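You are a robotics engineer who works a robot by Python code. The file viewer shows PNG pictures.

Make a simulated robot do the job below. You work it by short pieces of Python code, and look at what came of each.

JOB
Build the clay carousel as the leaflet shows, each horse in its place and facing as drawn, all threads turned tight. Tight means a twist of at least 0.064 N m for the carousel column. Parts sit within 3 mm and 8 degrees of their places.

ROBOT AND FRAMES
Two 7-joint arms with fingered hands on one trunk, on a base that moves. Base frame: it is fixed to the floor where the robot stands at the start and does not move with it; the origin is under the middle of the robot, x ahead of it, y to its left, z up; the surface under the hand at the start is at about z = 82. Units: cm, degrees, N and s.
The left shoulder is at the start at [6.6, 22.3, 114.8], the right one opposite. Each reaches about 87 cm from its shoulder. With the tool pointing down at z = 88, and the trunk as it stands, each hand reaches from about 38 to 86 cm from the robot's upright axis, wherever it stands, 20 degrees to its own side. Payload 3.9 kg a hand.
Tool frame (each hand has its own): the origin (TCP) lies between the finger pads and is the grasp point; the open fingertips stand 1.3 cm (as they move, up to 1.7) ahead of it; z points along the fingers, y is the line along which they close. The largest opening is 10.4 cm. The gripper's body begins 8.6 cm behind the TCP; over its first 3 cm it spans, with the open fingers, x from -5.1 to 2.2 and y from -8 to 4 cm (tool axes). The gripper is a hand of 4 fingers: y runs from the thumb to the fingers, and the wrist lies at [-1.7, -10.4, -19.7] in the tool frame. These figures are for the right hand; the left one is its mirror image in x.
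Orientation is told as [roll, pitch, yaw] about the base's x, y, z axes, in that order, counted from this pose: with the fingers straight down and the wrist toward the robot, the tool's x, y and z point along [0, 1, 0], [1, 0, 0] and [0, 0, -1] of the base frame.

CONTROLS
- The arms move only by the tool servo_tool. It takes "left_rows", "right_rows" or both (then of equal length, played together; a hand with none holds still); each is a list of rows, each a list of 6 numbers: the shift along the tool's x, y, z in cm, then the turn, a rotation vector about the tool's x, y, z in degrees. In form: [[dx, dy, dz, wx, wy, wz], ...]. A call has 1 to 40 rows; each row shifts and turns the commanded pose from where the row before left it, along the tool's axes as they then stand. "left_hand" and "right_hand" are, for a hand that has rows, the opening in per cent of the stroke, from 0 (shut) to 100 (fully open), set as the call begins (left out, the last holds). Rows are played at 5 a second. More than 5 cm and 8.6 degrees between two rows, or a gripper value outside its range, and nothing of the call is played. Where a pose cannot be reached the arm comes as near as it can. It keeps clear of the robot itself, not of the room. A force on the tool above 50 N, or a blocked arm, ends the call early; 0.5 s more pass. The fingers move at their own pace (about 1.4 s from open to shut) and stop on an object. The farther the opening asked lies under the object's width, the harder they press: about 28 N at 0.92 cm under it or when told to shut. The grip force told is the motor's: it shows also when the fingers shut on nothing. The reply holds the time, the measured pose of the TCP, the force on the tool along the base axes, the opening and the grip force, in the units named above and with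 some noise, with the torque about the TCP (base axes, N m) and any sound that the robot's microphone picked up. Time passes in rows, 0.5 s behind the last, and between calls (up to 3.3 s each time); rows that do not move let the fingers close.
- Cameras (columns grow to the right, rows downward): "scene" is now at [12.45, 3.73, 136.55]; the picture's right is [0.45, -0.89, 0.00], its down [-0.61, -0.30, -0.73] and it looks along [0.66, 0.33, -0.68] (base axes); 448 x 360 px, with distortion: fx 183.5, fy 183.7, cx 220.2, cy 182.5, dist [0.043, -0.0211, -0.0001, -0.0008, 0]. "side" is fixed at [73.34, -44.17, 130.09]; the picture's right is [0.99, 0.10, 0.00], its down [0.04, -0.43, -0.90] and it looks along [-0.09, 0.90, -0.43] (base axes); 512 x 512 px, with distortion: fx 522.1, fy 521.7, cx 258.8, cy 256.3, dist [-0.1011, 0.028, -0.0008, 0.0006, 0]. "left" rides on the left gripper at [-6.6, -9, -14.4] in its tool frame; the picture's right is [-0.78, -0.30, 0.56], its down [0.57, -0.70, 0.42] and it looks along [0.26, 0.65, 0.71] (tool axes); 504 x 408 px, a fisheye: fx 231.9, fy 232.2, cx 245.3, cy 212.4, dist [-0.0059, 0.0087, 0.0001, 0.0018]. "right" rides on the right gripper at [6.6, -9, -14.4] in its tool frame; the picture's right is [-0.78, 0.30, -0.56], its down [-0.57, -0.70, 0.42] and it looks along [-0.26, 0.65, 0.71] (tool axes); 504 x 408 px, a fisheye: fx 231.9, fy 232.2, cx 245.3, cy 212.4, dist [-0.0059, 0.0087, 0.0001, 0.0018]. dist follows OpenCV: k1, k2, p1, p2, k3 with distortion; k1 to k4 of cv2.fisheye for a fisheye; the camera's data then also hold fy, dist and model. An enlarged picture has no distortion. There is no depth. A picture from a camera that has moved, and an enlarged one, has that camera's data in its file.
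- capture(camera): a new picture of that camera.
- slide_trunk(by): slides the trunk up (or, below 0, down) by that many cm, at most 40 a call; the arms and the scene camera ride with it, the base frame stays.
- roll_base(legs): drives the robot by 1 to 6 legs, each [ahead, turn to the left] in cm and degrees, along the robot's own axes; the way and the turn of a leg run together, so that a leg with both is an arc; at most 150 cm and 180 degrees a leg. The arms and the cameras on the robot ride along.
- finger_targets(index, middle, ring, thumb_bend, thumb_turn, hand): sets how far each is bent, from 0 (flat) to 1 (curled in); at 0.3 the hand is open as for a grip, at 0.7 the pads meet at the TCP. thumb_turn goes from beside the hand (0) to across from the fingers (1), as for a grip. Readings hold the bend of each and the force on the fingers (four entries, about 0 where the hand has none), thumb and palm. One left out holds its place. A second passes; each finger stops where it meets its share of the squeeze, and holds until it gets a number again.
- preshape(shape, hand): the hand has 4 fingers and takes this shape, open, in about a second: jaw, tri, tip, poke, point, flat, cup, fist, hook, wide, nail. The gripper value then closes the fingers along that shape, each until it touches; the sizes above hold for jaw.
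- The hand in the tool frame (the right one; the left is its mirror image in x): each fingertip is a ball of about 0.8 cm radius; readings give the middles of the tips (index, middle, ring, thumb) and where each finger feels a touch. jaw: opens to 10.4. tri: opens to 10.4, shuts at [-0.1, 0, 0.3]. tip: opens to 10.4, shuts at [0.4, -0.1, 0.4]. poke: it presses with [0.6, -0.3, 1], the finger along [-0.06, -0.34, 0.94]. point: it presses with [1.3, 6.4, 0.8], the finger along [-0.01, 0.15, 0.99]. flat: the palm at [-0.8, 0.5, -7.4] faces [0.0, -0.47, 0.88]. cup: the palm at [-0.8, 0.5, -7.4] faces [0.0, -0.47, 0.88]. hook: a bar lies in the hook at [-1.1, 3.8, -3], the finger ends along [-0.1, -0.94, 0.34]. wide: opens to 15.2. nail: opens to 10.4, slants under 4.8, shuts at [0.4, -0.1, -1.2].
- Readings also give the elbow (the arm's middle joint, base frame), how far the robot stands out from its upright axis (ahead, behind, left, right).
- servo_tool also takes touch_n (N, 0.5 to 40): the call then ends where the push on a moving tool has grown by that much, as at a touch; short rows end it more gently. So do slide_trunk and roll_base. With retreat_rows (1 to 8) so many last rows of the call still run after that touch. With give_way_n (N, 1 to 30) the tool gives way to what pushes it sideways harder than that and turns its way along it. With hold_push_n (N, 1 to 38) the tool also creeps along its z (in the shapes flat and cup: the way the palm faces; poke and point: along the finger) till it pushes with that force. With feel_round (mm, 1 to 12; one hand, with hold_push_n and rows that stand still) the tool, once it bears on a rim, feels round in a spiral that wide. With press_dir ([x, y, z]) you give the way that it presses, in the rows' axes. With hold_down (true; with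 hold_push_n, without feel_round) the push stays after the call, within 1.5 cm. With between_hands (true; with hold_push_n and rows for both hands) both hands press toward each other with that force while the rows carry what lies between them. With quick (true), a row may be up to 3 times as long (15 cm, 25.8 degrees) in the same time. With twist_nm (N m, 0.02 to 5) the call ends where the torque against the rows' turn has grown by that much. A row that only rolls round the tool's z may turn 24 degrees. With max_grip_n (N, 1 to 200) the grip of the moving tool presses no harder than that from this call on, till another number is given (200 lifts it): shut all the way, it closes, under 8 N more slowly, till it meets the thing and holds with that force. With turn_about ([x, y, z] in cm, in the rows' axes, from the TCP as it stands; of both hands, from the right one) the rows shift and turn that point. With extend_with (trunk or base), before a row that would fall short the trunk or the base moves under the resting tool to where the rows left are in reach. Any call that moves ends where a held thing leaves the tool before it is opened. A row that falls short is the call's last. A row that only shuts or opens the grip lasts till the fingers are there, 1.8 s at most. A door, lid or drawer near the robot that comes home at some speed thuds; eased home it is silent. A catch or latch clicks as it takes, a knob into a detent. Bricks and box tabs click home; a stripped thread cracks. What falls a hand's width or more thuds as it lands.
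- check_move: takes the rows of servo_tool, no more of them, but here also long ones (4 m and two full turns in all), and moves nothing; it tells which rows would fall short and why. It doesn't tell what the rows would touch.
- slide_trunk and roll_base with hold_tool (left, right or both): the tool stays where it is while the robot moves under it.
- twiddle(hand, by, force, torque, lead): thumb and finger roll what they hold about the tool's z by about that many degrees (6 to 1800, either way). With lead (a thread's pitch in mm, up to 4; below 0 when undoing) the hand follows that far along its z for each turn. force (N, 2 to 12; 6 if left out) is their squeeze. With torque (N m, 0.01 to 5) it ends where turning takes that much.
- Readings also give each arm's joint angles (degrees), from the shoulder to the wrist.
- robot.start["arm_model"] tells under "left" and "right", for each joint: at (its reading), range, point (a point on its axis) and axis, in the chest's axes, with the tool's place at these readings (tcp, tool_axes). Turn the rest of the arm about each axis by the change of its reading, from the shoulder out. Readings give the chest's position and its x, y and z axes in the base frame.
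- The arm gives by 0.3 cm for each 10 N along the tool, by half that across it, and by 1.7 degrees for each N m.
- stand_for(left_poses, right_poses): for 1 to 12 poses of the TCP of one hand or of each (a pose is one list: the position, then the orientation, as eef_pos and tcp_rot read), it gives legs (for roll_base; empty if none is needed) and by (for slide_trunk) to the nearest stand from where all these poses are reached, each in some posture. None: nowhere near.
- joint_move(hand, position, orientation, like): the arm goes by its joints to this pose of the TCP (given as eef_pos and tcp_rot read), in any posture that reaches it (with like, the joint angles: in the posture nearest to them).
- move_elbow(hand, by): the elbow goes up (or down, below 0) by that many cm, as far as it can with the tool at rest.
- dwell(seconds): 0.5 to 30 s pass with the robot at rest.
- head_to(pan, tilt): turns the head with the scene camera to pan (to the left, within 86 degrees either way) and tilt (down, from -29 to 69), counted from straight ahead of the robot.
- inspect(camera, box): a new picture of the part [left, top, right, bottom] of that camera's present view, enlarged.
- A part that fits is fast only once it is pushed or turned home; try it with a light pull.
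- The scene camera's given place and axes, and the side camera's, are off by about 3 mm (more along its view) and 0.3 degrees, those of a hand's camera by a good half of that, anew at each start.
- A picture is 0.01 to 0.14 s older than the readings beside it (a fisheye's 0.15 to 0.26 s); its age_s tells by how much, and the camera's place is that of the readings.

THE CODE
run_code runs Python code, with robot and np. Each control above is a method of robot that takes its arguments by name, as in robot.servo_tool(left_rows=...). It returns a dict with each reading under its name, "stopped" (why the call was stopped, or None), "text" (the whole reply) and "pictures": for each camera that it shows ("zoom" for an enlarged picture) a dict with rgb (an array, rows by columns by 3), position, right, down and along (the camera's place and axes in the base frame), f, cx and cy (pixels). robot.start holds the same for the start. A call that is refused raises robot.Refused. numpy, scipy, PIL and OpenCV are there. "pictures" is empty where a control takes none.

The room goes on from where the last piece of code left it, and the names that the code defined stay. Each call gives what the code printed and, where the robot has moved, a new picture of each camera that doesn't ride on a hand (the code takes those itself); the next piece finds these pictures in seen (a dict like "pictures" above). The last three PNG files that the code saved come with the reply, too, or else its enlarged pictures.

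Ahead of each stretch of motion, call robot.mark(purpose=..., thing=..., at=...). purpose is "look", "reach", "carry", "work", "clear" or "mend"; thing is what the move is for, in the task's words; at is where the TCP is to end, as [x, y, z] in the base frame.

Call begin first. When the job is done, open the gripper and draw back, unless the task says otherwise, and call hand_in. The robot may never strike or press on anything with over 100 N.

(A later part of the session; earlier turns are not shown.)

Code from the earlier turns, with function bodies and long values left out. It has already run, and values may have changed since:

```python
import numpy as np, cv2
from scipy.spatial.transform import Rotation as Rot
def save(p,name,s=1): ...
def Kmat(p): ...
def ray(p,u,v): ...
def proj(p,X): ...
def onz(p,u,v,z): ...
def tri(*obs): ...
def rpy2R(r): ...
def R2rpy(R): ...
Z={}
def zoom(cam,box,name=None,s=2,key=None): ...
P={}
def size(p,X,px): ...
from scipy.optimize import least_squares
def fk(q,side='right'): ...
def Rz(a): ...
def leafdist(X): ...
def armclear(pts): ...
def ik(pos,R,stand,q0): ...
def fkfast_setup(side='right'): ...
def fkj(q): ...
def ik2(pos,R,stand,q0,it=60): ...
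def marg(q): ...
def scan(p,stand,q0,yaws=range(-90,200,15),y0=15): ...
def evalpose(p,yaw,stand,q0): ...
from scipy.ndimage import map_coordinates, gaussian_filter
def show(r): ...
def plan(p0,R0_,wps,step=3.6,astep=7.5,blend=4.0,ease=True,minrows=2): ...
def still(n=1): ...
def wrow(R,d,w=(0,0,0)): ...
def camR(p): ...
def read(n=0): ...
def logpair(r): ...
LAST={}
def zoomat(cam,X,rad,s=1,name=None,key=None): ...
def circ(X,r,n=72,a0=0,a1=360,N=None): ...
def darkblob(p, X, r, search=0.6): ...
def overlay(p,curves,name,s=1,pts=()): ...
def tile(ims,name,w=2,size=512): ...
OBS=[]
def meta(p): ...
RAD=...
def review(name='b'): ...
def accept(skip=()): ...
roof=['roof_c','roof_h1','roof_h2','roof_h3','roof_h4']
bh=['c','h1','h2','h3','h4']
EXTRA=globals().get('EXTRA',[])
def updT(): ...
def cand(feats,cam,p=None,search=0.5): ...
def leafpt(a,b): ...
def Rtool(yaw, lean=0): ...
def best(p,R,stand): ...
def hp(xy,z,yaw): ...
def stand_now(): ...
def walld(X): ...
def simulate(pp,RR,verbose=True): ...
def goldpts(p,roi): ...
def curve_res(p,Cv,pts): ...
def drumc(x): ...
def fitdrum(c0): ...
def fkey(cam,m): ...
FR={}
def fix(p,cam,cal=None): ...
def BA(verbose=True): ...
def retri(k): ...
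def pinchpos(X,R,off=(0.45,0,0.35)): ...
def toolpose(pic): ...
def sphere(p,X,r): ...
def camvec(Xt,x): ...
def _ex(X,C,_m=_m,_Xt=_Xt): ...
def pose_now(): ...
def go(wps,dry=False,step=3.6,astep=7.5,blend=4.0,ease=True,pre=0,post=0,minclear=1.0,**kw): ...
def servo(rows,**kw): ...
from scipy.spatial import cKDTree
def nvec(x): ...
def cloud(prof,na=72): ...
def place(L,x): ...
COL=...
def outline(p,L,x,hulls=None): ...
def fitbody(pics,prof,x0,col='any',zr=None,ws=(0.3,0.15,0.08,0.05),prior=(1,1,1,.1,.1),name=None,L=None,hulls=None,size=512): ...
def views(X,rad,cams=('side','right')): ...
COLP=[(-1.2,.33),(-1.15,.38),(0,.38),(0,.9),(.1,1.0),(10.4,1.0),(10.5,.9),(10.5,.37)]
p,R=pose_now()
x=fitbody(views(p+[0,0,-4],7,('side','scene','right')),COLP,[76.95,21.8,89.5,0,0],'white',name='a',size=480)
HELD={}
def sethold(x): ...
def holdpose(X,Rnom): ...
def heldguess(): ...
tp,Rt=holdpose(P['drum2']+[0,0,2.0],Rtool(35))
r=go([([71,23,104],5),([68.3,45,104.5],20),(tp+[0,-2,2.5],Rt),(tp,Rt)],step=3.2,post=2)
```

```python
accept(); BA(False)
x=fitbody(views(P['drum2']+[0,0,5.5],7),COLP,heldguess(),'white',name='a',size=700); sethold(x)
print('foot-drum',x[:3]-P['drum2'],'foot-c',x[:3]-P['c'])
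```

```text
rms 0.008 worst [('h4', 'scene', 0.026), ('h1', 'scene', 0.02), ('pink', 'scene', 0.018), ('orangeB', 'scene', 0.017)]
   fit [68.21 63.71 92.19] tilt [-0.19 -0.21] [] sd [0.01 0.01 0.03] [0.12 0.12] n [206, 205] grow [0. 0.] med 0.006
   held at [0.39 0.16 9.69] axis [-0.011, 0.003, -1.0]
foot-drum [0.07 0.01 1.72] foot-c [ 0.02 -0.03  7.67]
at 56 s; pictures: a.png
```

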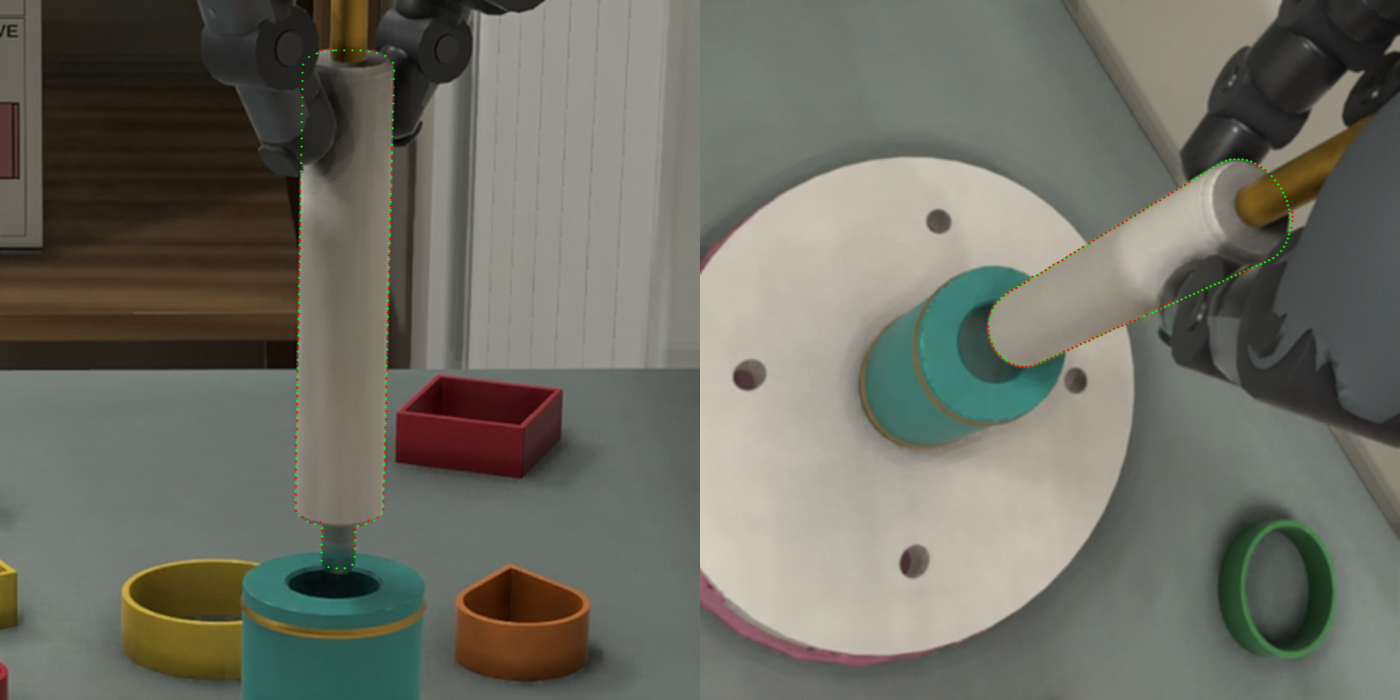

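```python
p,R=pose_now()
robot.mark(purpose='carry',thing='carousel column',at=[float(p[0]),float(p[1]),95.3])
rows=[wrow(R,[-0.05,0.01,-0.6]),wrow(R,[0,0,-0.6])]+[wrow(R,[0,0,-0.3])]*3+[wrow(R,[0,0,-0.5])]*8+[wrow(R,[0,0,-0.2])]*6
r=servo(rows,touch_n=3)
print(r['right_fingertips'],r['right_touch'])
def frame(feats):
    # fit out this hand picture's pose noise from fixed features
    q0=robot.capture(camera='right')['pictures']['right']; key=fkey('right',q0); ob=[]
    for f in feats:
        try:
            q=zoomat('right',P[f],2.5); c,rr,e=darkblob(fix(q,'right'),P[f],RAD[f],0.45)
        except Exception as ex: continue
        if e<0.45 and abs(rr/RAD[f]-1)<0.1: ob.append((f,q,c))
    if not ob: print('   frame: no features'); return
    def res(x):
        FR[key]=x; out=[]
        for f,q,c in ob:
            o,d=ray(fix(q,'right'),*c); v=P[f]-o; out.append((v-d*(v@d))/0.015)
        return np.concatenate(out+[x/np.array([.07]*3+[.1]*3)])
    s=least_squares(res,np.zeros(6),loss='soft_l1',f_scale=2); FR[key]=s.x
    print('   frame',[o[0] for o in ob],s.x,'res',np.abs(s.fun[:-6]).max().round(1))
frame(['h1','h2','h4'])
x=fitbody(views(P['drum2']+[0,0,1.5],7),COLP,heldguess(),'white',zr=(6.5,11),name='a',size=700)
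print('foot-c',x[:3]-P['c'])
```

```text
stop: stopped in row 19 (right hand): the force on the tool changed by as much as was asked; the commanded pose now lies on the row's line, as far along as the tool got | t 60.7 | pos [68.22 63.45 94.56] rot [-0.4 -0.5 35. ] | F [ 1.7  0.1 -1.5] M [-0.03 -0.02 -0.02] | w 1.85 gf 11.5
   q [  45.1   48.4  -29.6   74.6 -138.7   67.1 -148.7] elb [ 48.29  23.98 111.82] chest z 122.7 ff [11.1, 0.0, 0.0, 0.1, 9.5, 0.0]
   >> right joints allow a turn about the tool's z of: [90.0, -20.0]
   >> stops so far: 1
   >> stopped in row 19 (right hand): the force on the tool changed by as much as was asked; the commanded pose now lies on the row's line, as far along as the tool got
   now [68.16 63.4  94.54] [-0.42 -0.45 34.93]
[[0.71, 1.6, 0.25], [-1.08, -0.2, -5.72], [-3.0, -0.44, -6.44], [0.03, -1.37, 0.17]] [[0.75, 1.01, 0.27], None, None, [0.2, -0.88, 0.22]]
   frame ['h1', 'h2', 'h4'] [ 0.06 -0.02 -0.    0.03  0.05 -0.02] res 0.3
   fit [68.42 63.81 84.94] tilt [-1.32 -0.43] [] sd [0.19 0.13 0.04] [1.28 0.85] n [31, 42] grow [-0.02  0.  ] med 0.01
foot-c [0.22 0.07 0.42]
at 61 s; pictures: scene, side, a.png
```

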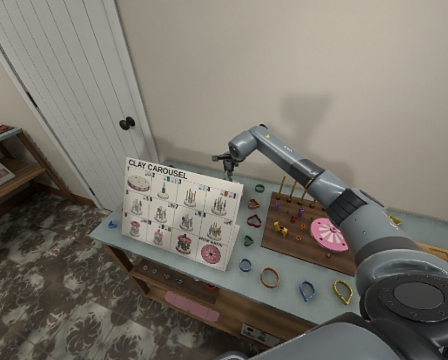

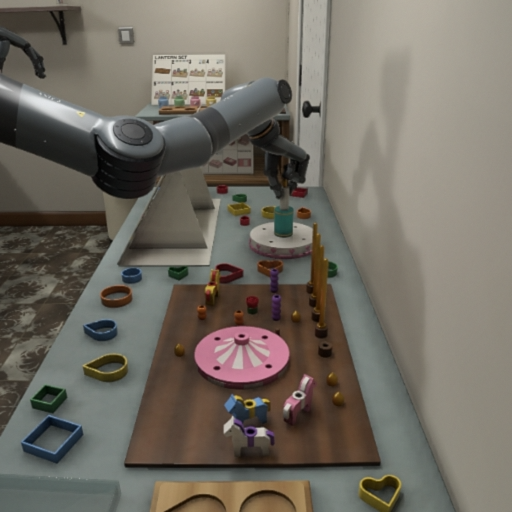

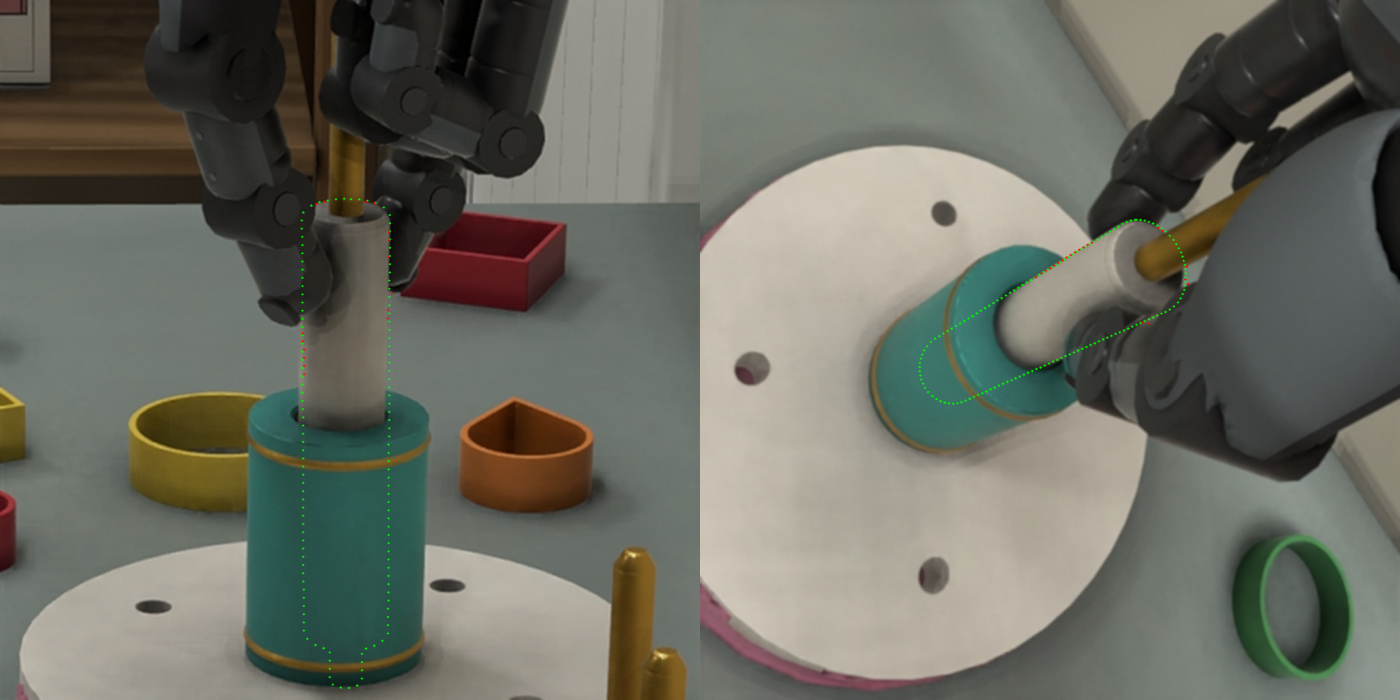

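```python
def baseholes(feats=('h1','h3','h4')):
    out={}
    for f in feats:
        q=fix(zoomat('side',P[f],3.0),'side'); c,rr,e=darkblob(q,P[f],0.43,1.5); X=onz(q,*c,P[f][2]); out[f]=X
        print('  ',f,X-P[f],round(rr,2),round(e,2))
    return out
p,R=pose_now()
robot.mark(purpose='work',thing='carousel column',at=[float(p[0]),float(p[1]),94.1])
r=servo([[0,0.13,0.08,0,0,0]])
r=robot.twiddle(hand='right',by=720,force=8,torque=0.085,lead=1.5); show(r); LAST['r']=r
print({k:v for k,v in r.items() if not k.startswith(('left','right','pict','text'))}); print(r['right_fingertips'],r['right_touch'])
baseholes(); frame(['h1','h2','h4'])
x=fitbody(views(P['drum2']+[0,0,1.5],7),COLP,np.r_[P['c']+[0,0,.25],0,0],'white',zr=(6.5,11),name='a',size=700,prior=(.3,.3,1,.01,.01))
print('foot-c',x[:3]-P['c'])
```

```text
stop: None | t 61.0 | pos [68.25 63.46 94.54] rot [-0.4 -0.5 35. ] | F [-1.  -0.1  0.2] M [0.01 0.03 0.03] | w 1.85 gf 12.5
   q [  45.2   48.3  -29.6   74.4 -138.7   67.1 -148.8] elb [ 48.29  23.98 111.82] chest z 122.7 ff [10.3, 0.0, 0.0, 0.1, 10.6, 0.0]
   >> right joints allow a turn about the tool's z of: [90.0, -20.0]
   >> stops so far: 1
   now [68.19 63.41 94.53] [-0.41 -0.45 34.92]
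stop: None | t 122.5 | pos [68.18 63.84 94.22] rot [  1.8   0.7 -35.9] | F [ 0.2 -0.3 -0.7] M [ 0.   -0.01  0.  ] | w 2.63 gf 0.1
   q [  73.2   37.1  -63.9   47.6 -135.2   93.9  -76.2] elb [ 47.34  36.05 120.04] chest z 122.82 ff [0.0, 0.7, 0.1, 0.0, 0.0, 0.0]
   >> stops so far: 1
   >> fingers rolled: 490.0
   >> strokes: 8
{'stopped': None, 'clock': 122.5, 'trunk travel left (down, up)': [-67.9, 26.1], 'robot x, y, heading': [0.05, 33.14, 44.2], 'stands out': [76.5, 24.0, 54.5, 37.7], 'chest position': [0.06, 32.63, 122.82], 'chest axes': [[0.7164, 0.6977, -0.0002], [-0.6977, 0.7164, 0.0002], [0.0002, 0.0, 1.0]], 'head pan, tilt': [-18.0, 42.1], 'stops so far': 1, 'fingers rolled': 490.0, 'strokes': 8}
[[0.85, 1.97, 0.37], [-1.1, -0.27, -4.48], [-2.93, -0.71, -5.43], [0.0, -2.25, 0.3]] [None, [-0.41, 0.03, -3.02], None, None]
   h1 [-0.01  0.03  0.  ] 0.43 0.16
   h3 [-0.03 -0.02  0.  ] 0.43 0.15
   h4 [-0.04  0.02  0.  ] 0.43 0.13
   frame ['h1'] [-0.09 -0.12  0.03  0.09 -0.06  0.06] res 0.3
   fit [68.23 63.76 84.79] tilt [-0.39 -0.07] [] sd [0.07 0.13 0.15] [0.46 0.65] n [47, 55] grow [-0.  0.] med 0.007
foot-c [0.03 0.02 0.27]
at 122 s; pictures: scene, side, a.png
```

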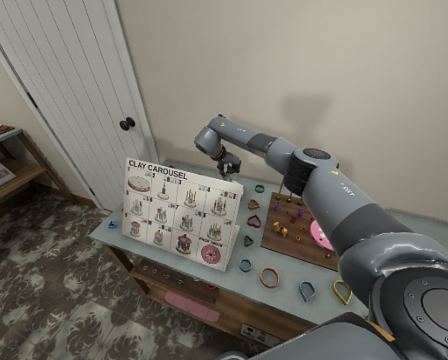

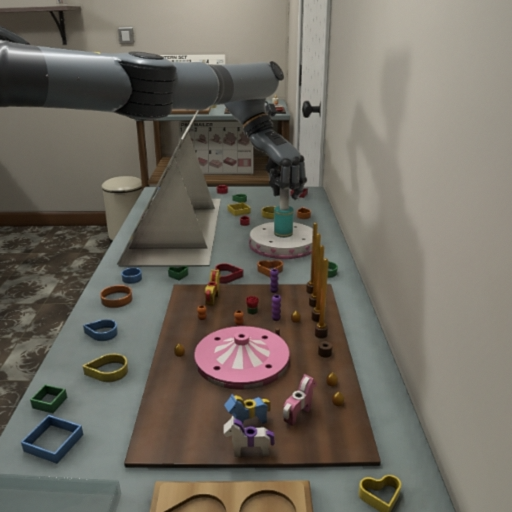

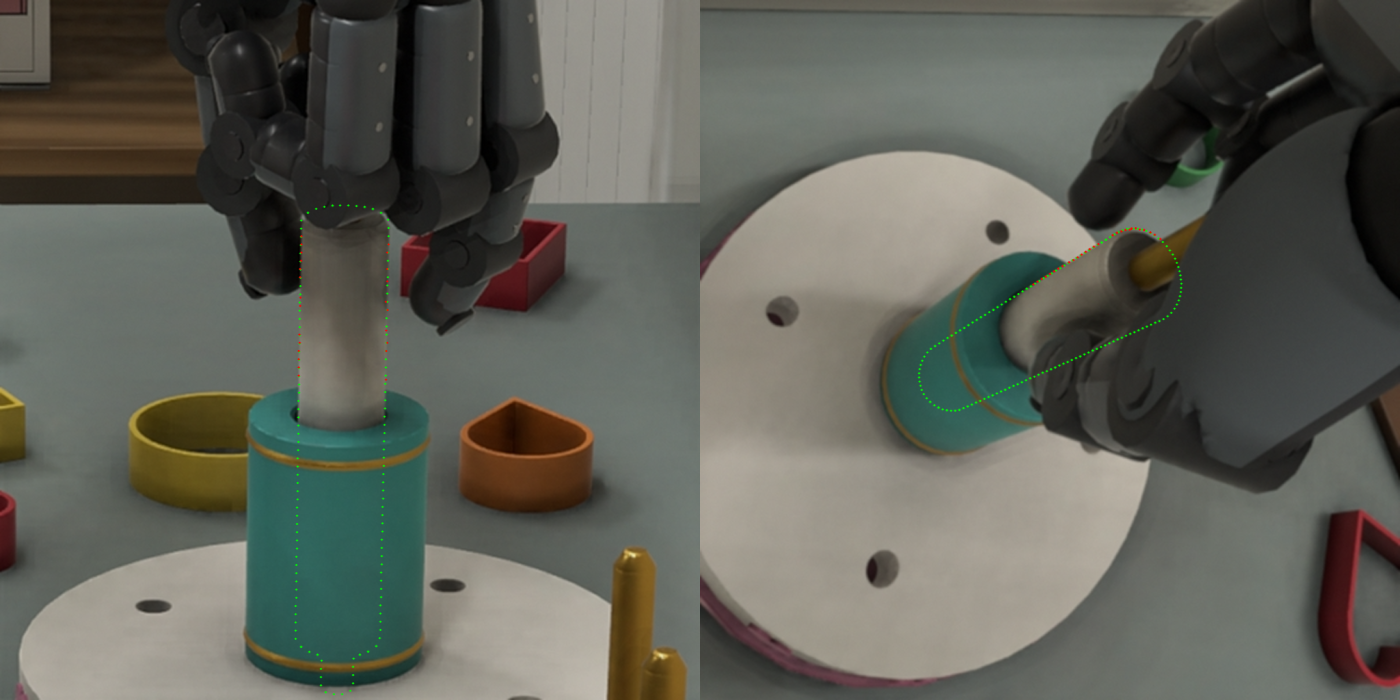

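```python
def around(cx,z,yaw0,yaw1,off=(0.45,-0.05,0),n=5):
    return [(pinchpos([cx[0],cx[1],z],Rtool(y),off),Rtool(y)) for y in np.linspace(yaw0,yaw1,n+1)[1:]]
robot.mark(purpose='work',thing='carousel column',at=[68.4,63.4,94.0])
r=go(around(P['c'],94.15,-36,42),blend=0,astep=8.2,right_hand=28)
r=robot.twiddle(hand='right',by=1080,force=8,torque=0.085,lead=1.25); show(r); LAST['r']=r
print(r['right_fingertips'],r['right_touch'])
baseholes(); frame(['h1','h2','h4'])
x=fitbody(views(P['drum2']+[0,0,1.5],7),COLP,np.r_[P['c']+[0,0,.12],0,0],'white',zr=(6.5,11),name='a',size=700,prior=(.05,.05,1,.003,.003))
print('foot-c',x[:3]-P['c'])
```

```text
sim: leaflet arm 4.2 cam 7.0 wall 9.5 margin 21 [  61.   60.  -61.   70. -114.   51. -149.] elb [ 50.  23. 120.]
stop: None | t 125.4 | pos [68.33 63.34 94.14] rot [ 0.  -0.2 41.9] | F [-0.9  0.2  0.1] M [-0.01 -0.01 -0.04] | w 2.94 gf 0.0
   q [  62.2   60.8  -63.5   70.8 -113.7   49.7 -148.1] elb [ 50.45  23.67 120.23] chest z 122.82 ff [0.1, 0.0, 0.0, 0.0, 0.0, 0.0]
   >> right joints allow a turn about the tool's z of: [100.0, -10.0]
   >> stops so far: 1
   now [68.37 63.35 94.12] [-0.09 -0.15 41.84]
stop: None | t 192.9 | pos [68.11 63.79 93.89] rot [  1.6   0.2 -39. ] | F [-0.9 -1.2 -0.6] M [ 0.05 -0.03 -0.03] | w 2.16 gf 0.1
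   q [  78.9   35.8  -77.3   42.8 -123.5   91.   -72.2] elb [ 47.1   37.56 121.88] chest z 122.82 ff [0.0, 1.2, 0.1, 0.0, 0.0, 0.0]
   >> stops so far: 1
   >> fingers rolled: 560.0
   >> strokes: 9
[[0.79, 1.83, 0.4], [-1.04, -0.31, -5.65], [-2.95, -0.42, -6.33], [-0.17, -2.13, 0.21]] [None, [-0.34, -0.13, -3.85], None, None]
   h1 [0.02 0.04 0.  ] 0.43 0.18
   h3 [-0.01 -0.01  0.  ] 0.43 0.16
   h4 [-0.02  0.04  0.  ] 0.43 0.15
   frame ['h1', 'h2'] [-0.09 -0.15 -0.05  0.09 -0.1   0.02] res 0.8
   fit [68.21 63.51 84.28] tilt [-0.02 -0.01] [] sd [0.03 0.15 0.2 ] [0.18 0.17] n [44, 57] grow [0.   0.05] med 0.008
foot-c [ 0.02 -0.23 -0.24]
at 193 s; pictures: scene, side, a.png
```

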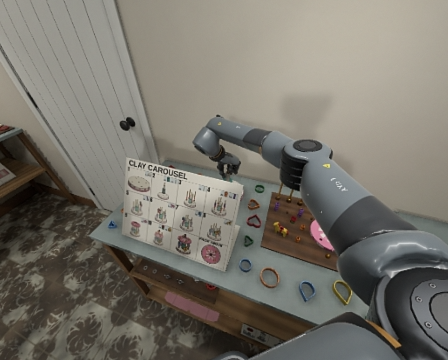

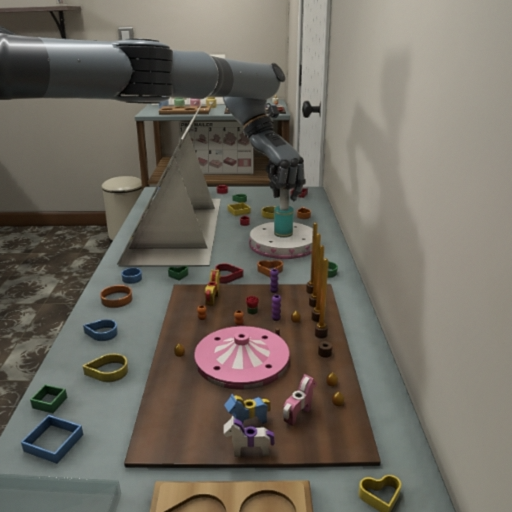

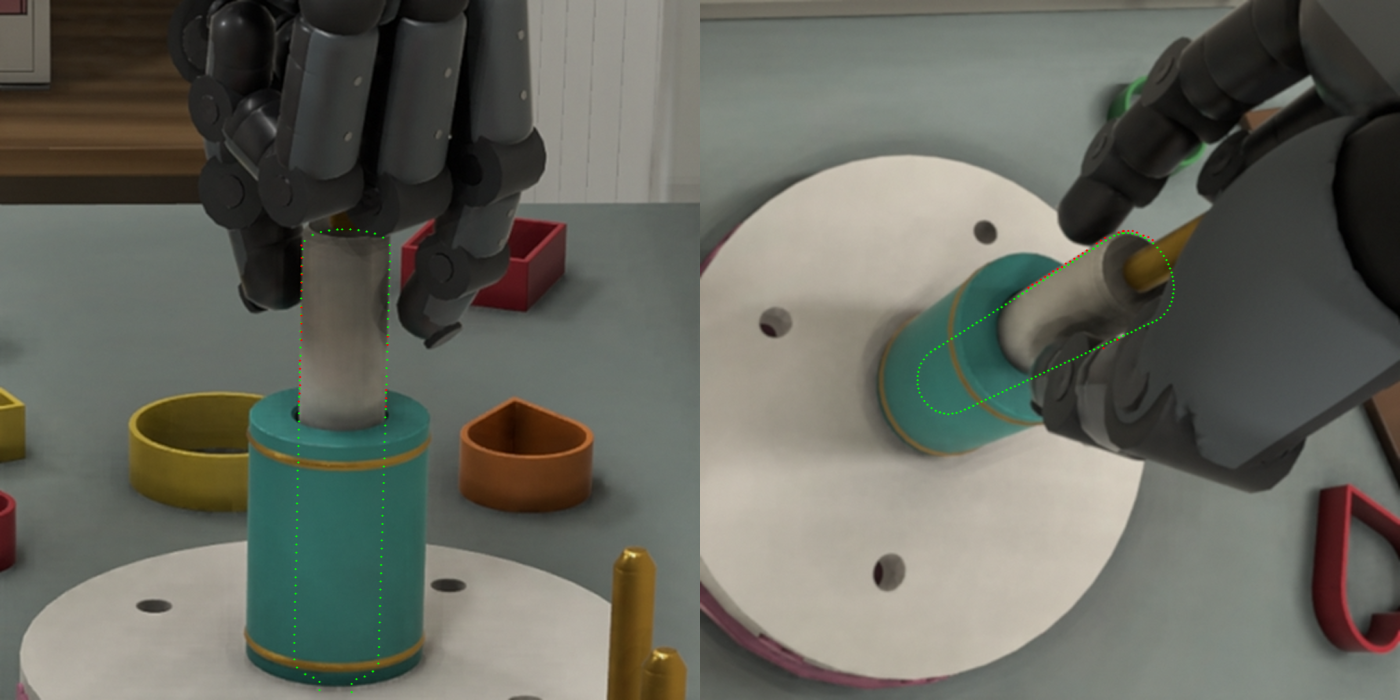

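```python
r=go(around(P['c'],93.95,-39,42,off=(0.5,-0.05,0)),blend=0,astep=8.2,right_hand=28,post=1)
frame(['h1','h2','h4'])
x=fitbody(views(P['c']+[0,0,9.5],4),COLP,np.r_[P['c']+[0,0,.1],0,0],'white',zr=(6.5,11),name='a',size=700,prior=(.02,.02,1,.002,.002))
print('foot-c',x[:3]-P['c'])
```

```text
sim: leaflet arm 4.8 cam 7.0 wall 9.4 margin 24 [  69.   62.  -75.   69. -107.   45. -147.] elb [ 51.  24. 123.]
stop: None | t 195.7 | pos [68.48 63.29 93.85] rot [-0.2  0.2 42. ] | F [-0.2 -0.6 -0.4] M [ 0.01  0.   -0.02] | w 2.85 gf 0.1
   q [  69.5   61.9  -75.9   69.6 -107.    45.1 -146.8] elb [ 50.51  23.93 122.54] chest z 122.82 ff [0.1, 0.0, 0.0, 0.0, 0.1, 0.0]
   >> right joints allow a turn about the tool's z of: [90.0, -10.0]
   >> stops so far: 1
   now [68.45 63.33 93.83] [-0.19  0.22 42.02]
   frame ['h1', 'h2', 'h4'] [ 0.12  0.   -0.05 -0.09  0.23  0.19] res 1.4
   fit [68.15 63.74 84.59] tilt [ 0.   -0.02] [] sd [0.03 0.02 0.04] [0.11 0.14] n [24, 98] grow [ 0.01 -0.  ] med 0.005
foot-c [-0.04 -0.    0.07]
at 196 s; pictures: scene, side, a.png
```

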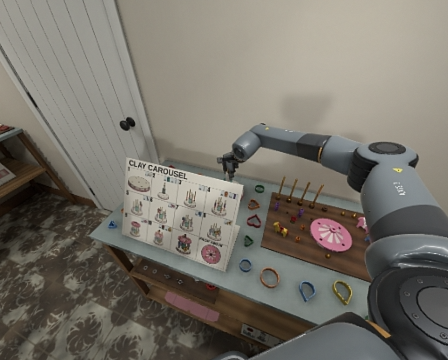

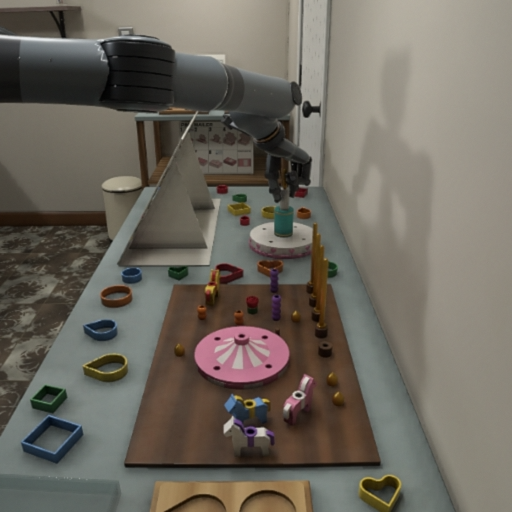

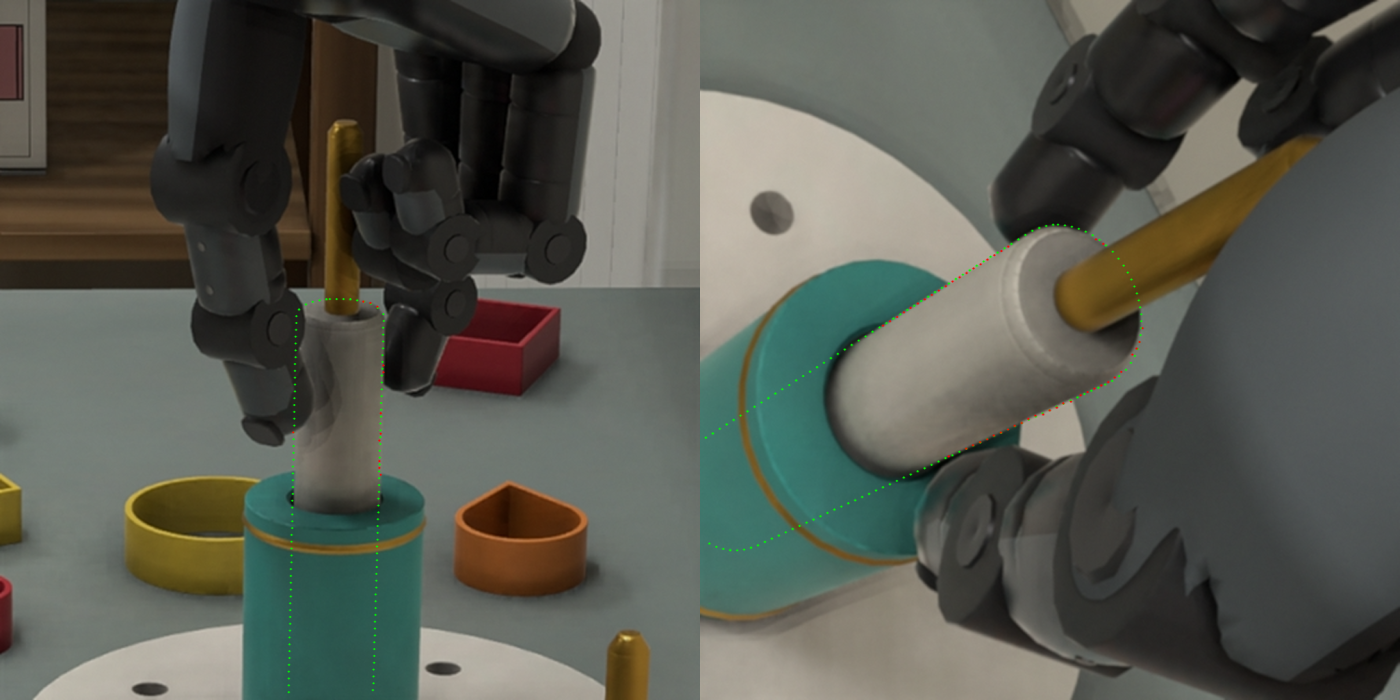

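```python
r=robot.twiddle(hand='right',by=540,force=8,torque=0.09,lead=1.25); show(r); LAST['r']=r
print(r['text'][-400:])
print(r['right_fingertips'],r['right_touch'])
baseholes(); 
tile([v['rgb'] for v in views(P['c']+[0,0,6],9)],'a',size=700)
```

```text
stop: the twist at the wrist rose to the torque asked for | t 224.1 | pos [68.07 63.85 93.79] rot [ 0.6  0.5 -0.7] | F [-0.7 -0.7 -1.2] M [0.04 0.   0.  ] | w 2.02 gf 0.0
   q [  76.8   51.4  -80.2   65.  -122.7   70.8  -96.6] elb [ 49.75  30.11 123.35] chest z 122.82 ff [0.1, 0.9, 0.0, 0.1, 0.0, 0.0]
   >> stops so far: 1
   >> fingers rolled: 160.0
   >> strokes: 4
   >> stopped: the twist at the wrist rose to the torque asked for
0.11, 123.35]
trunk travel left (down, up): [-68.2, 25.8]
robot x, y, heading: [0.05, 33.14, 44.2]
stands out: [75.1, 24.0, 54.5, 43.7]
chest position: [0.04, 32.63, 122.82]
chest axes: [[0.7165, 0.6976, -0.0001], [-0.6976, 0.7165, 0.0001], [0.0001, 0.0, 1.0]]
head pan, tilt: [-18.0, 42.1]
stops so far: 1
fingers rolled: 160.0
strokes: 4
stopped: the twist at the wrist rose to the torque asked for
[[0.77, 1.6, 0.41], [-1.02, -0.21, -5.71], [-2.95, -0.44, -6.4], [-0.25, -2.1, 0.33]] [None, [-0.23, -0.1, -3.97], None, None]
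   h1 [0.09 0.15 0.  ] 0.43 0.15
   h3 [0.02 0.01 0.  ] 0.43 0.13
   h4 [-0.01  0.13  0.  ] 0.43 0.14
at 224 s; pictures: scene, side, a.png
```

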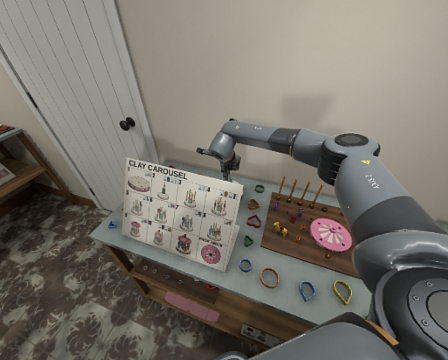

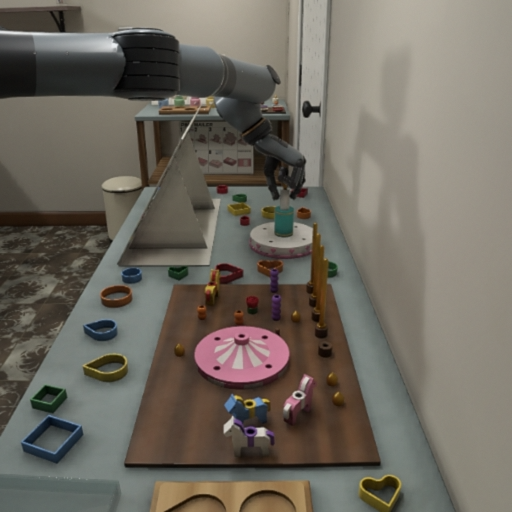

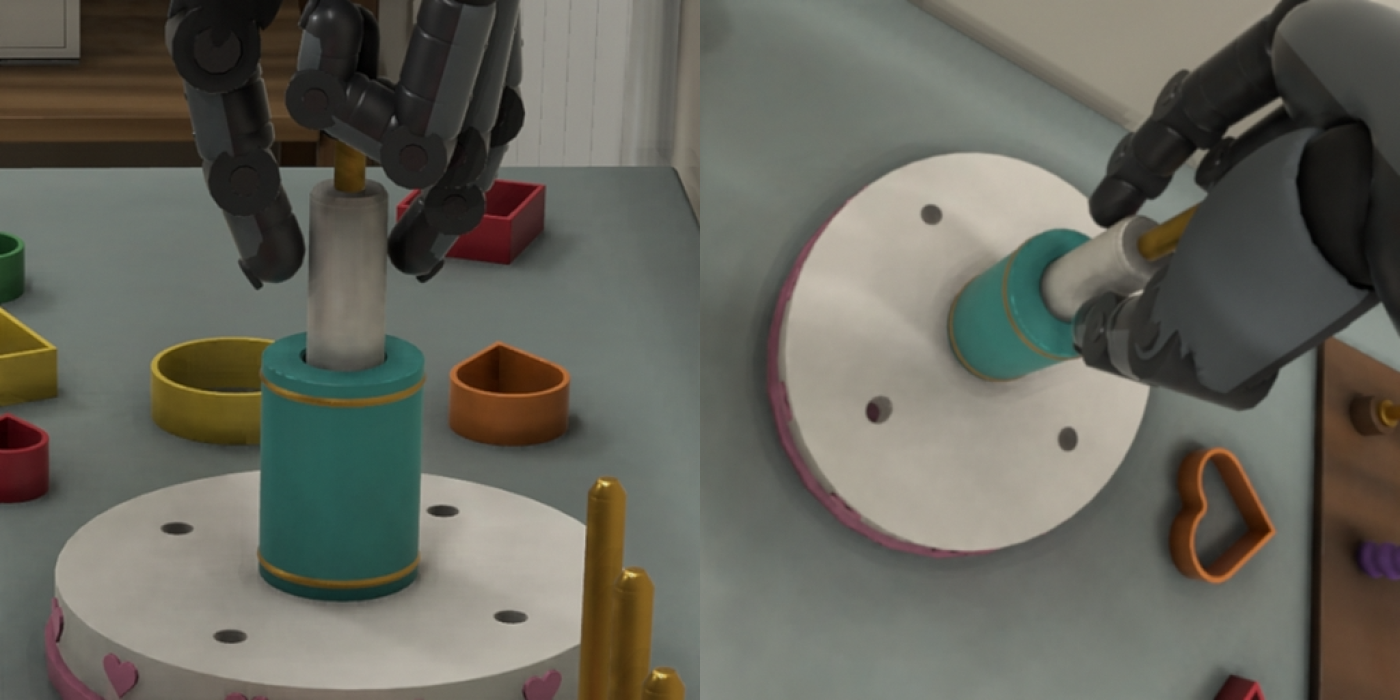

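```python
robot.mark(purpose='work',thing='carousel column',at=[68.1,63.8,93.8])
b0=baseholes()
r=servo([[-0.08,-0.12,0,0,0,0]]+still(6),right_hand=0,max_grip_n=14); print(r['right_touch'])
r=robot.dwell(seconds=1.0); show(r); M0=np.array(r['right_moment']); F0=np.array(r['right_contact_force'])
r=servo([[0,0,0,0,0,1.5]]*10,twist_nm=0.08,turn_about=[0.42,-0.05,0])
r=robot.dwell(seconds=1.0); show(r); LAST['r']=r; print(r['right_touch'],r['right_fingertips'])
b1=baseholes()
```

```text
h1 [0.09 0.15 0.  ] 0.43 0.15
   h3 [0.01 0.02 0.  ] 0.43 0.14
   h4 [-0.01  0.13  0.  ] 0.43 0.15
stop: None | t 225.6 | pos [68.07 63.9  93.78] rot [ 0.6  0.5 -0.7] | F [0.2 0.7 1.3] M [ 0.03  0.03 -0.05] | w 1.29 gf 9.9
   q [  76.8   51.5  -80.2   65.4 -122.7   71.   -96.4] elb [ 49.75  30.11 123.35] chest z 122.82 ff [8.2, 0.9, 0.1, 0.0, 8.9, 0.0]
   >> right joints allow a turn about the tool's z of: [50.0, -50.0]
   >> stops so far: 1
   now [68.1  63.85 93.77] [ 0.52  0.5  -0.71]
[[0.58, 0.93, 0.39], [-0.27, 0.02, -3.65], None, [0.03, -1.01, 0.33]]
stop: None | t 226.6 | pos [68.08 63.89 93.78] rot [ 0.6  0.5 -0.7] | F [-0.3  0.7  0.5] M [0.05 0.02 0.  ] | w 1.28 gf 9.9
   q [  76.8   51.5  -80.2   65.4 -122.7   71.   -96.4] elb [ 49.75  30.11 123.35] chest z 122.82 ff [8.3, 1.0, 0.0, 0.1, 8.9, 0.1]
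   >> stops so far: 1
stop: stopped in row 9 (right hand): the torque grew by the amount asked; the commanded pose is now the measured one | t 229.6 | pos [68.06 63.91 93.77] rot [  1.    0.6 -12.1] | F [0.4 1.6 0.9] M [0.17 0.   0.1 ] | w 1.34 gf 14.1
   q [  77.7   47.4  -80.2   60.5 -123.    77.3  -87.7] elb [ 49.45  32.24 123.34] chest z 122.82 ff [15.1, 3.2, 0.0, 0.0, 12.3, 0.0]
   >> right joints allow a turn about the tool's z of: [40.0, -60.0]
   >> stops so far: 1
   >> stopped in row 9 (right hand): the torque grew by the amount asked; the commanded pose is now the measured one
   now [68.02 63.92 93.78] [  0.99   0.54 -12.11]
stop: None | t 230.6 | pos [68.06 63.91 93.77] rot [  1.    0.6 -12.1] | F [0.1 0.7 0.8] M [ 0.15 -0.02  0.1 ] | w 1.34 gf 14.2
   q [  77.7   47.4  -80.2   60.5 -123.    77.4  -87.8] elb [ 49.45  32.24 123.34] chest z 122.82 ff [15.5, 3.1, 0.0, 0.0, 11.5, 0.0]
   >> stops so far: 1
[[0.53, 0.89, 0.35], [-0.41, -0.03, -3.88], None, [-0.23, -0.88, 0.2]] [[0.84, 1.18, 0.45], [-1.11, -0.2, -5.71], [-3.01, -0.43, -6.44], [-0.34, -1.48, 0.22]]
   h1 [0.1  0.15 0.  ] 0.43 0.17
   h3 [ 0.01 -0.02  0.  ] 0.43 0.15
   h4 [-0.02  0.11  0.  ] 0.43 0.12
at 231 s; pictures: scene, side, 557_zoom.png, 559_zoom.png, 561_zoom.png
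```

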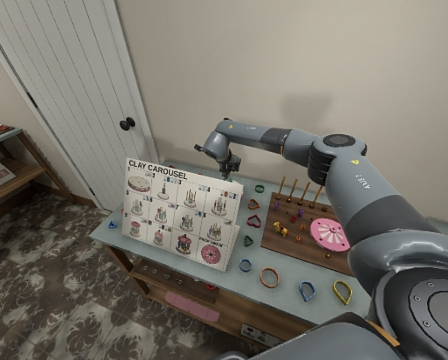

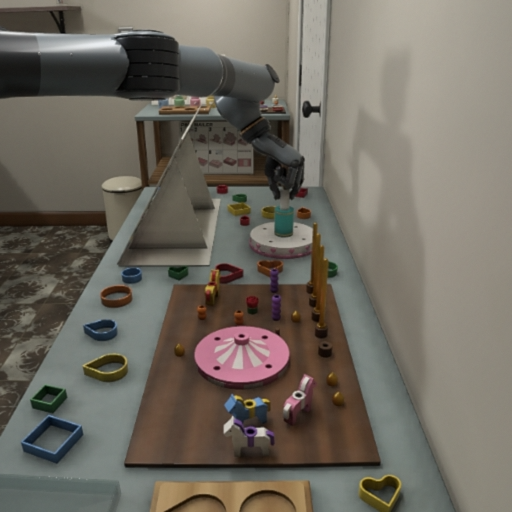

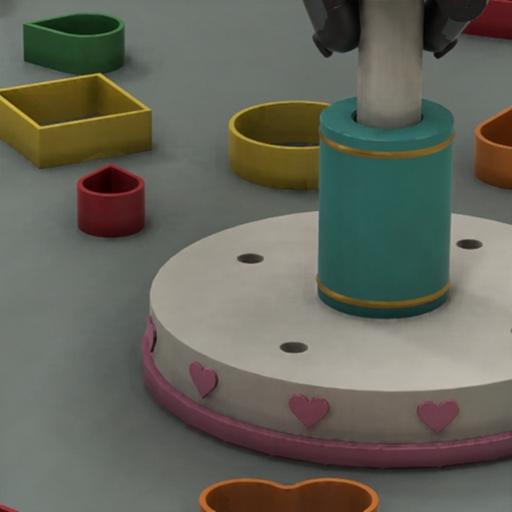

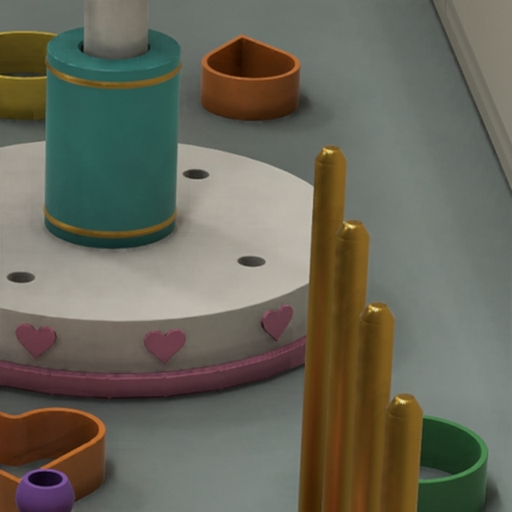

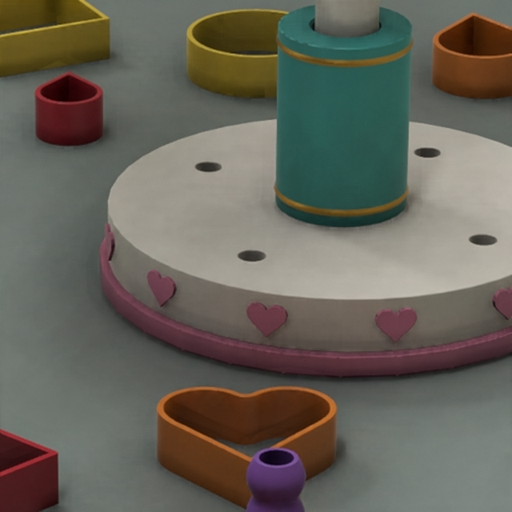

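```python
p,R=pose_now()
robot.mark(purpose='clear',thing='carousel column',at=[68,58,106])
r=go([(p+[0.05,-0.15,2],Rtool(-5)),(p+[0.1,-0.2,8],Rtool(5)),([69,54,108],Rtool(15))],pre=2,right_hand=32,post=1,blend=1.5)
# the base has shifted about 1 mm: new names for its holes
for f in bh:
    P[f+'_0']=P[f].copy()
OBS[:]=[((o[0]+'_0' if o[0] in bh else o[0]),)+o[1:] for o in OBS]
EXTRA[0]=lambda X,C:np.array([X[f+'_0'][2]-X['c_0'][2] for f in ('h1','h2','h3','h4')]+[X[f][2]-X['c_0'][2] for f in ('h1','h2','h3','h4') if f in X]+[X[f][2]-X['roof_h1'][2] for f in roof[2:]]+[X['pink'][2]-X['yellow'][2],X['white'][2]-X['yellow'][2],X['purpleA'][2]-X['purpleB'][2]])/0.015
cand(['h1','h2','h3','h4'],'side'); cand(['h1','h2','h3','h4','purpleA','purpleB'],'right'); review('a')
for k in ['pole1','pole2','pole3','pole4']: print(k,retri(k))
st=stand_now(); q1=np.array(r['right_joint angles'])
for tgt,yaw in (([75,38,106],20),([72,42,108],20),([74.6,40.8,101],15)):
    qb=q1.copy(); qb[4]+=180; qb[5]*=-1; qb[6]+=180
    q2,e,pts=ik2(tgt,Rtool(yaw),st,qb,40); print(tgt,q2.round(0),round(e,3),pts[3].round(0))
    c=np.array([st[0],st[1],114.73+st[3]]); Rc=Rz(st[2]); out=[]
    for s in np.linspace(0,1,11):
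        pp_,Rr,pts,_=fkj(q1+(q2-q1)*s); pp_=Rc@pp_+c; Rr=Rc@Rr
        hand=np.array([pp_+Rr@np.array(v) for v in ([0,0,1.3],[1,5,-3],[-4,4,-3],[0,-5,-4],[6.6,-9,-14.4])])
        out.append((pp_.round(0).tolist(),round(hand[:,2].min()),round(walld(hand).min()),round(leafdist(hand).min())))
    print(out)
```

```text
sim: leaflet arm 5.0 cam 10.3 wall 10.4 margin 37 [  81.   80.  -74.   88. -110.   70. -120.] elb [ 50.  17. 130.]
stop: None | t 234.1 | pos [ 69.02  54.04 107.89] rot [-0.5  0.2 15. ] | F [ 0.3  0.1 -0.1] M [0.01 0.01 0.01] | w 3.31 gf 0.0
   q [  81.    80.3  -74.5   87.9 -110.2   69.9 -120.2] elb [ 49.69  17.27 130.07] chest z 122.82 ff [0.0, 0.0, 0.0, 0.1, 0.0, 0.0]
   >> right joints allow a turn about the tool's z of: [110.0, -30.0]
   >> stops so far: 1
   now [ 69.06  54.03 107.86] [-0.57  0.2  14.99]
pole1 (array([74.7 , 41.1 , 96.33]), [0.01, 0.01])
pole2 (array([75.24, 36.37, 96.33]), [0.02, 0.02])
pole3 (array([75.78, 31.61, 96.32]), [0.03, 0.03])
pole4 (array([76.28, 26.87, 96.33]), [0.03, 0.03])
[75, 38, 106] [ 60. 105. -71. 111.  68. -51.  60.] 0.0 [ 44.   6. 131.]
[([69.0, 54.0, 108.0], 107, 11, 16), ([64.0, 60.0, 110.0], 108, 15, 13), ([60.0, 64.0, 114.0], 111, 18, 13), ([61.0, 66.0, 121.0], 115, 19, 14), ([64.0, 66.0, 126.0], 120, 17, 18), ([70.0, 63.0, 129.0], 123, 13, 24), ([75.0, 59.0, 128.0], 124, 8, 26), ([79.0, 53.0, 124.0], 121, 4, 23), ([81.0, 48.0, 118.0], 117, 4, 21), ([79.0, 43.0, 112.0], 111, 3, 21), ([75.0, 38.0, 106.0], 105, 7, 21)]
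[72, 42, 108] [ 64. 102. -70. 116.  67. -58.  66.] 0.0 [ 45.   7. 131.]
[([69.0, 54.0, 108.0], 107, 11, 16), ([63.0, 60.0, 110.0], 109, 15, 13), ([60.0, 65.0, 115.0], 112, 18, 13), ([59.0, 67.0, 122.0], 117, 20, 14), ([62.0, 67.0, 128.0], 122, 18, 18), ([67.0, 65.0, 131.0], 125, 15, 24), ([73.0, 61.0, 130.0], 125, 10, 25), ([77.0, 56.0, 126.0], 123, 7, 21), ([78.0, 51.0, 121.0], 120, 6, 19), ([76.0, 46.0, 114.0], 113, 5, 19), ([72.0, 42.0, 108.0], 107, 9, 19)]
[74.6, 40.8, 101] [ 57.  97. -72. 110.  57. -53.  74.] 0.0 [ 46.   8. 129.]
[([69.0, 54.0, 108.0], 107, 11, 16), ([64.0, 60.0, 109.0], 108, 15, 12), ([60.0, 64.0, 113.0], 110, 18, 13), ([60.0, 67.0, 118.0], 113, 19, 13), ([63.0, 67.0, 123.0], 117, 17, 15), ([68.0, 65.0, 124.0], 119, 14, 20), ([74.0, 61.0, 123.0], 120, 9, 22), ([78.0, 56.0, 119.0], 117, 6, 19), ([79.0, 51.0, 113.0], 112, 4, 17), ([78.0, 46.0, 107.0], 106, 4, 16), ([75.0, 41.0, 101.0], 100, 7, 18)]
at 234 s; pictures: scene, side, a.png
```

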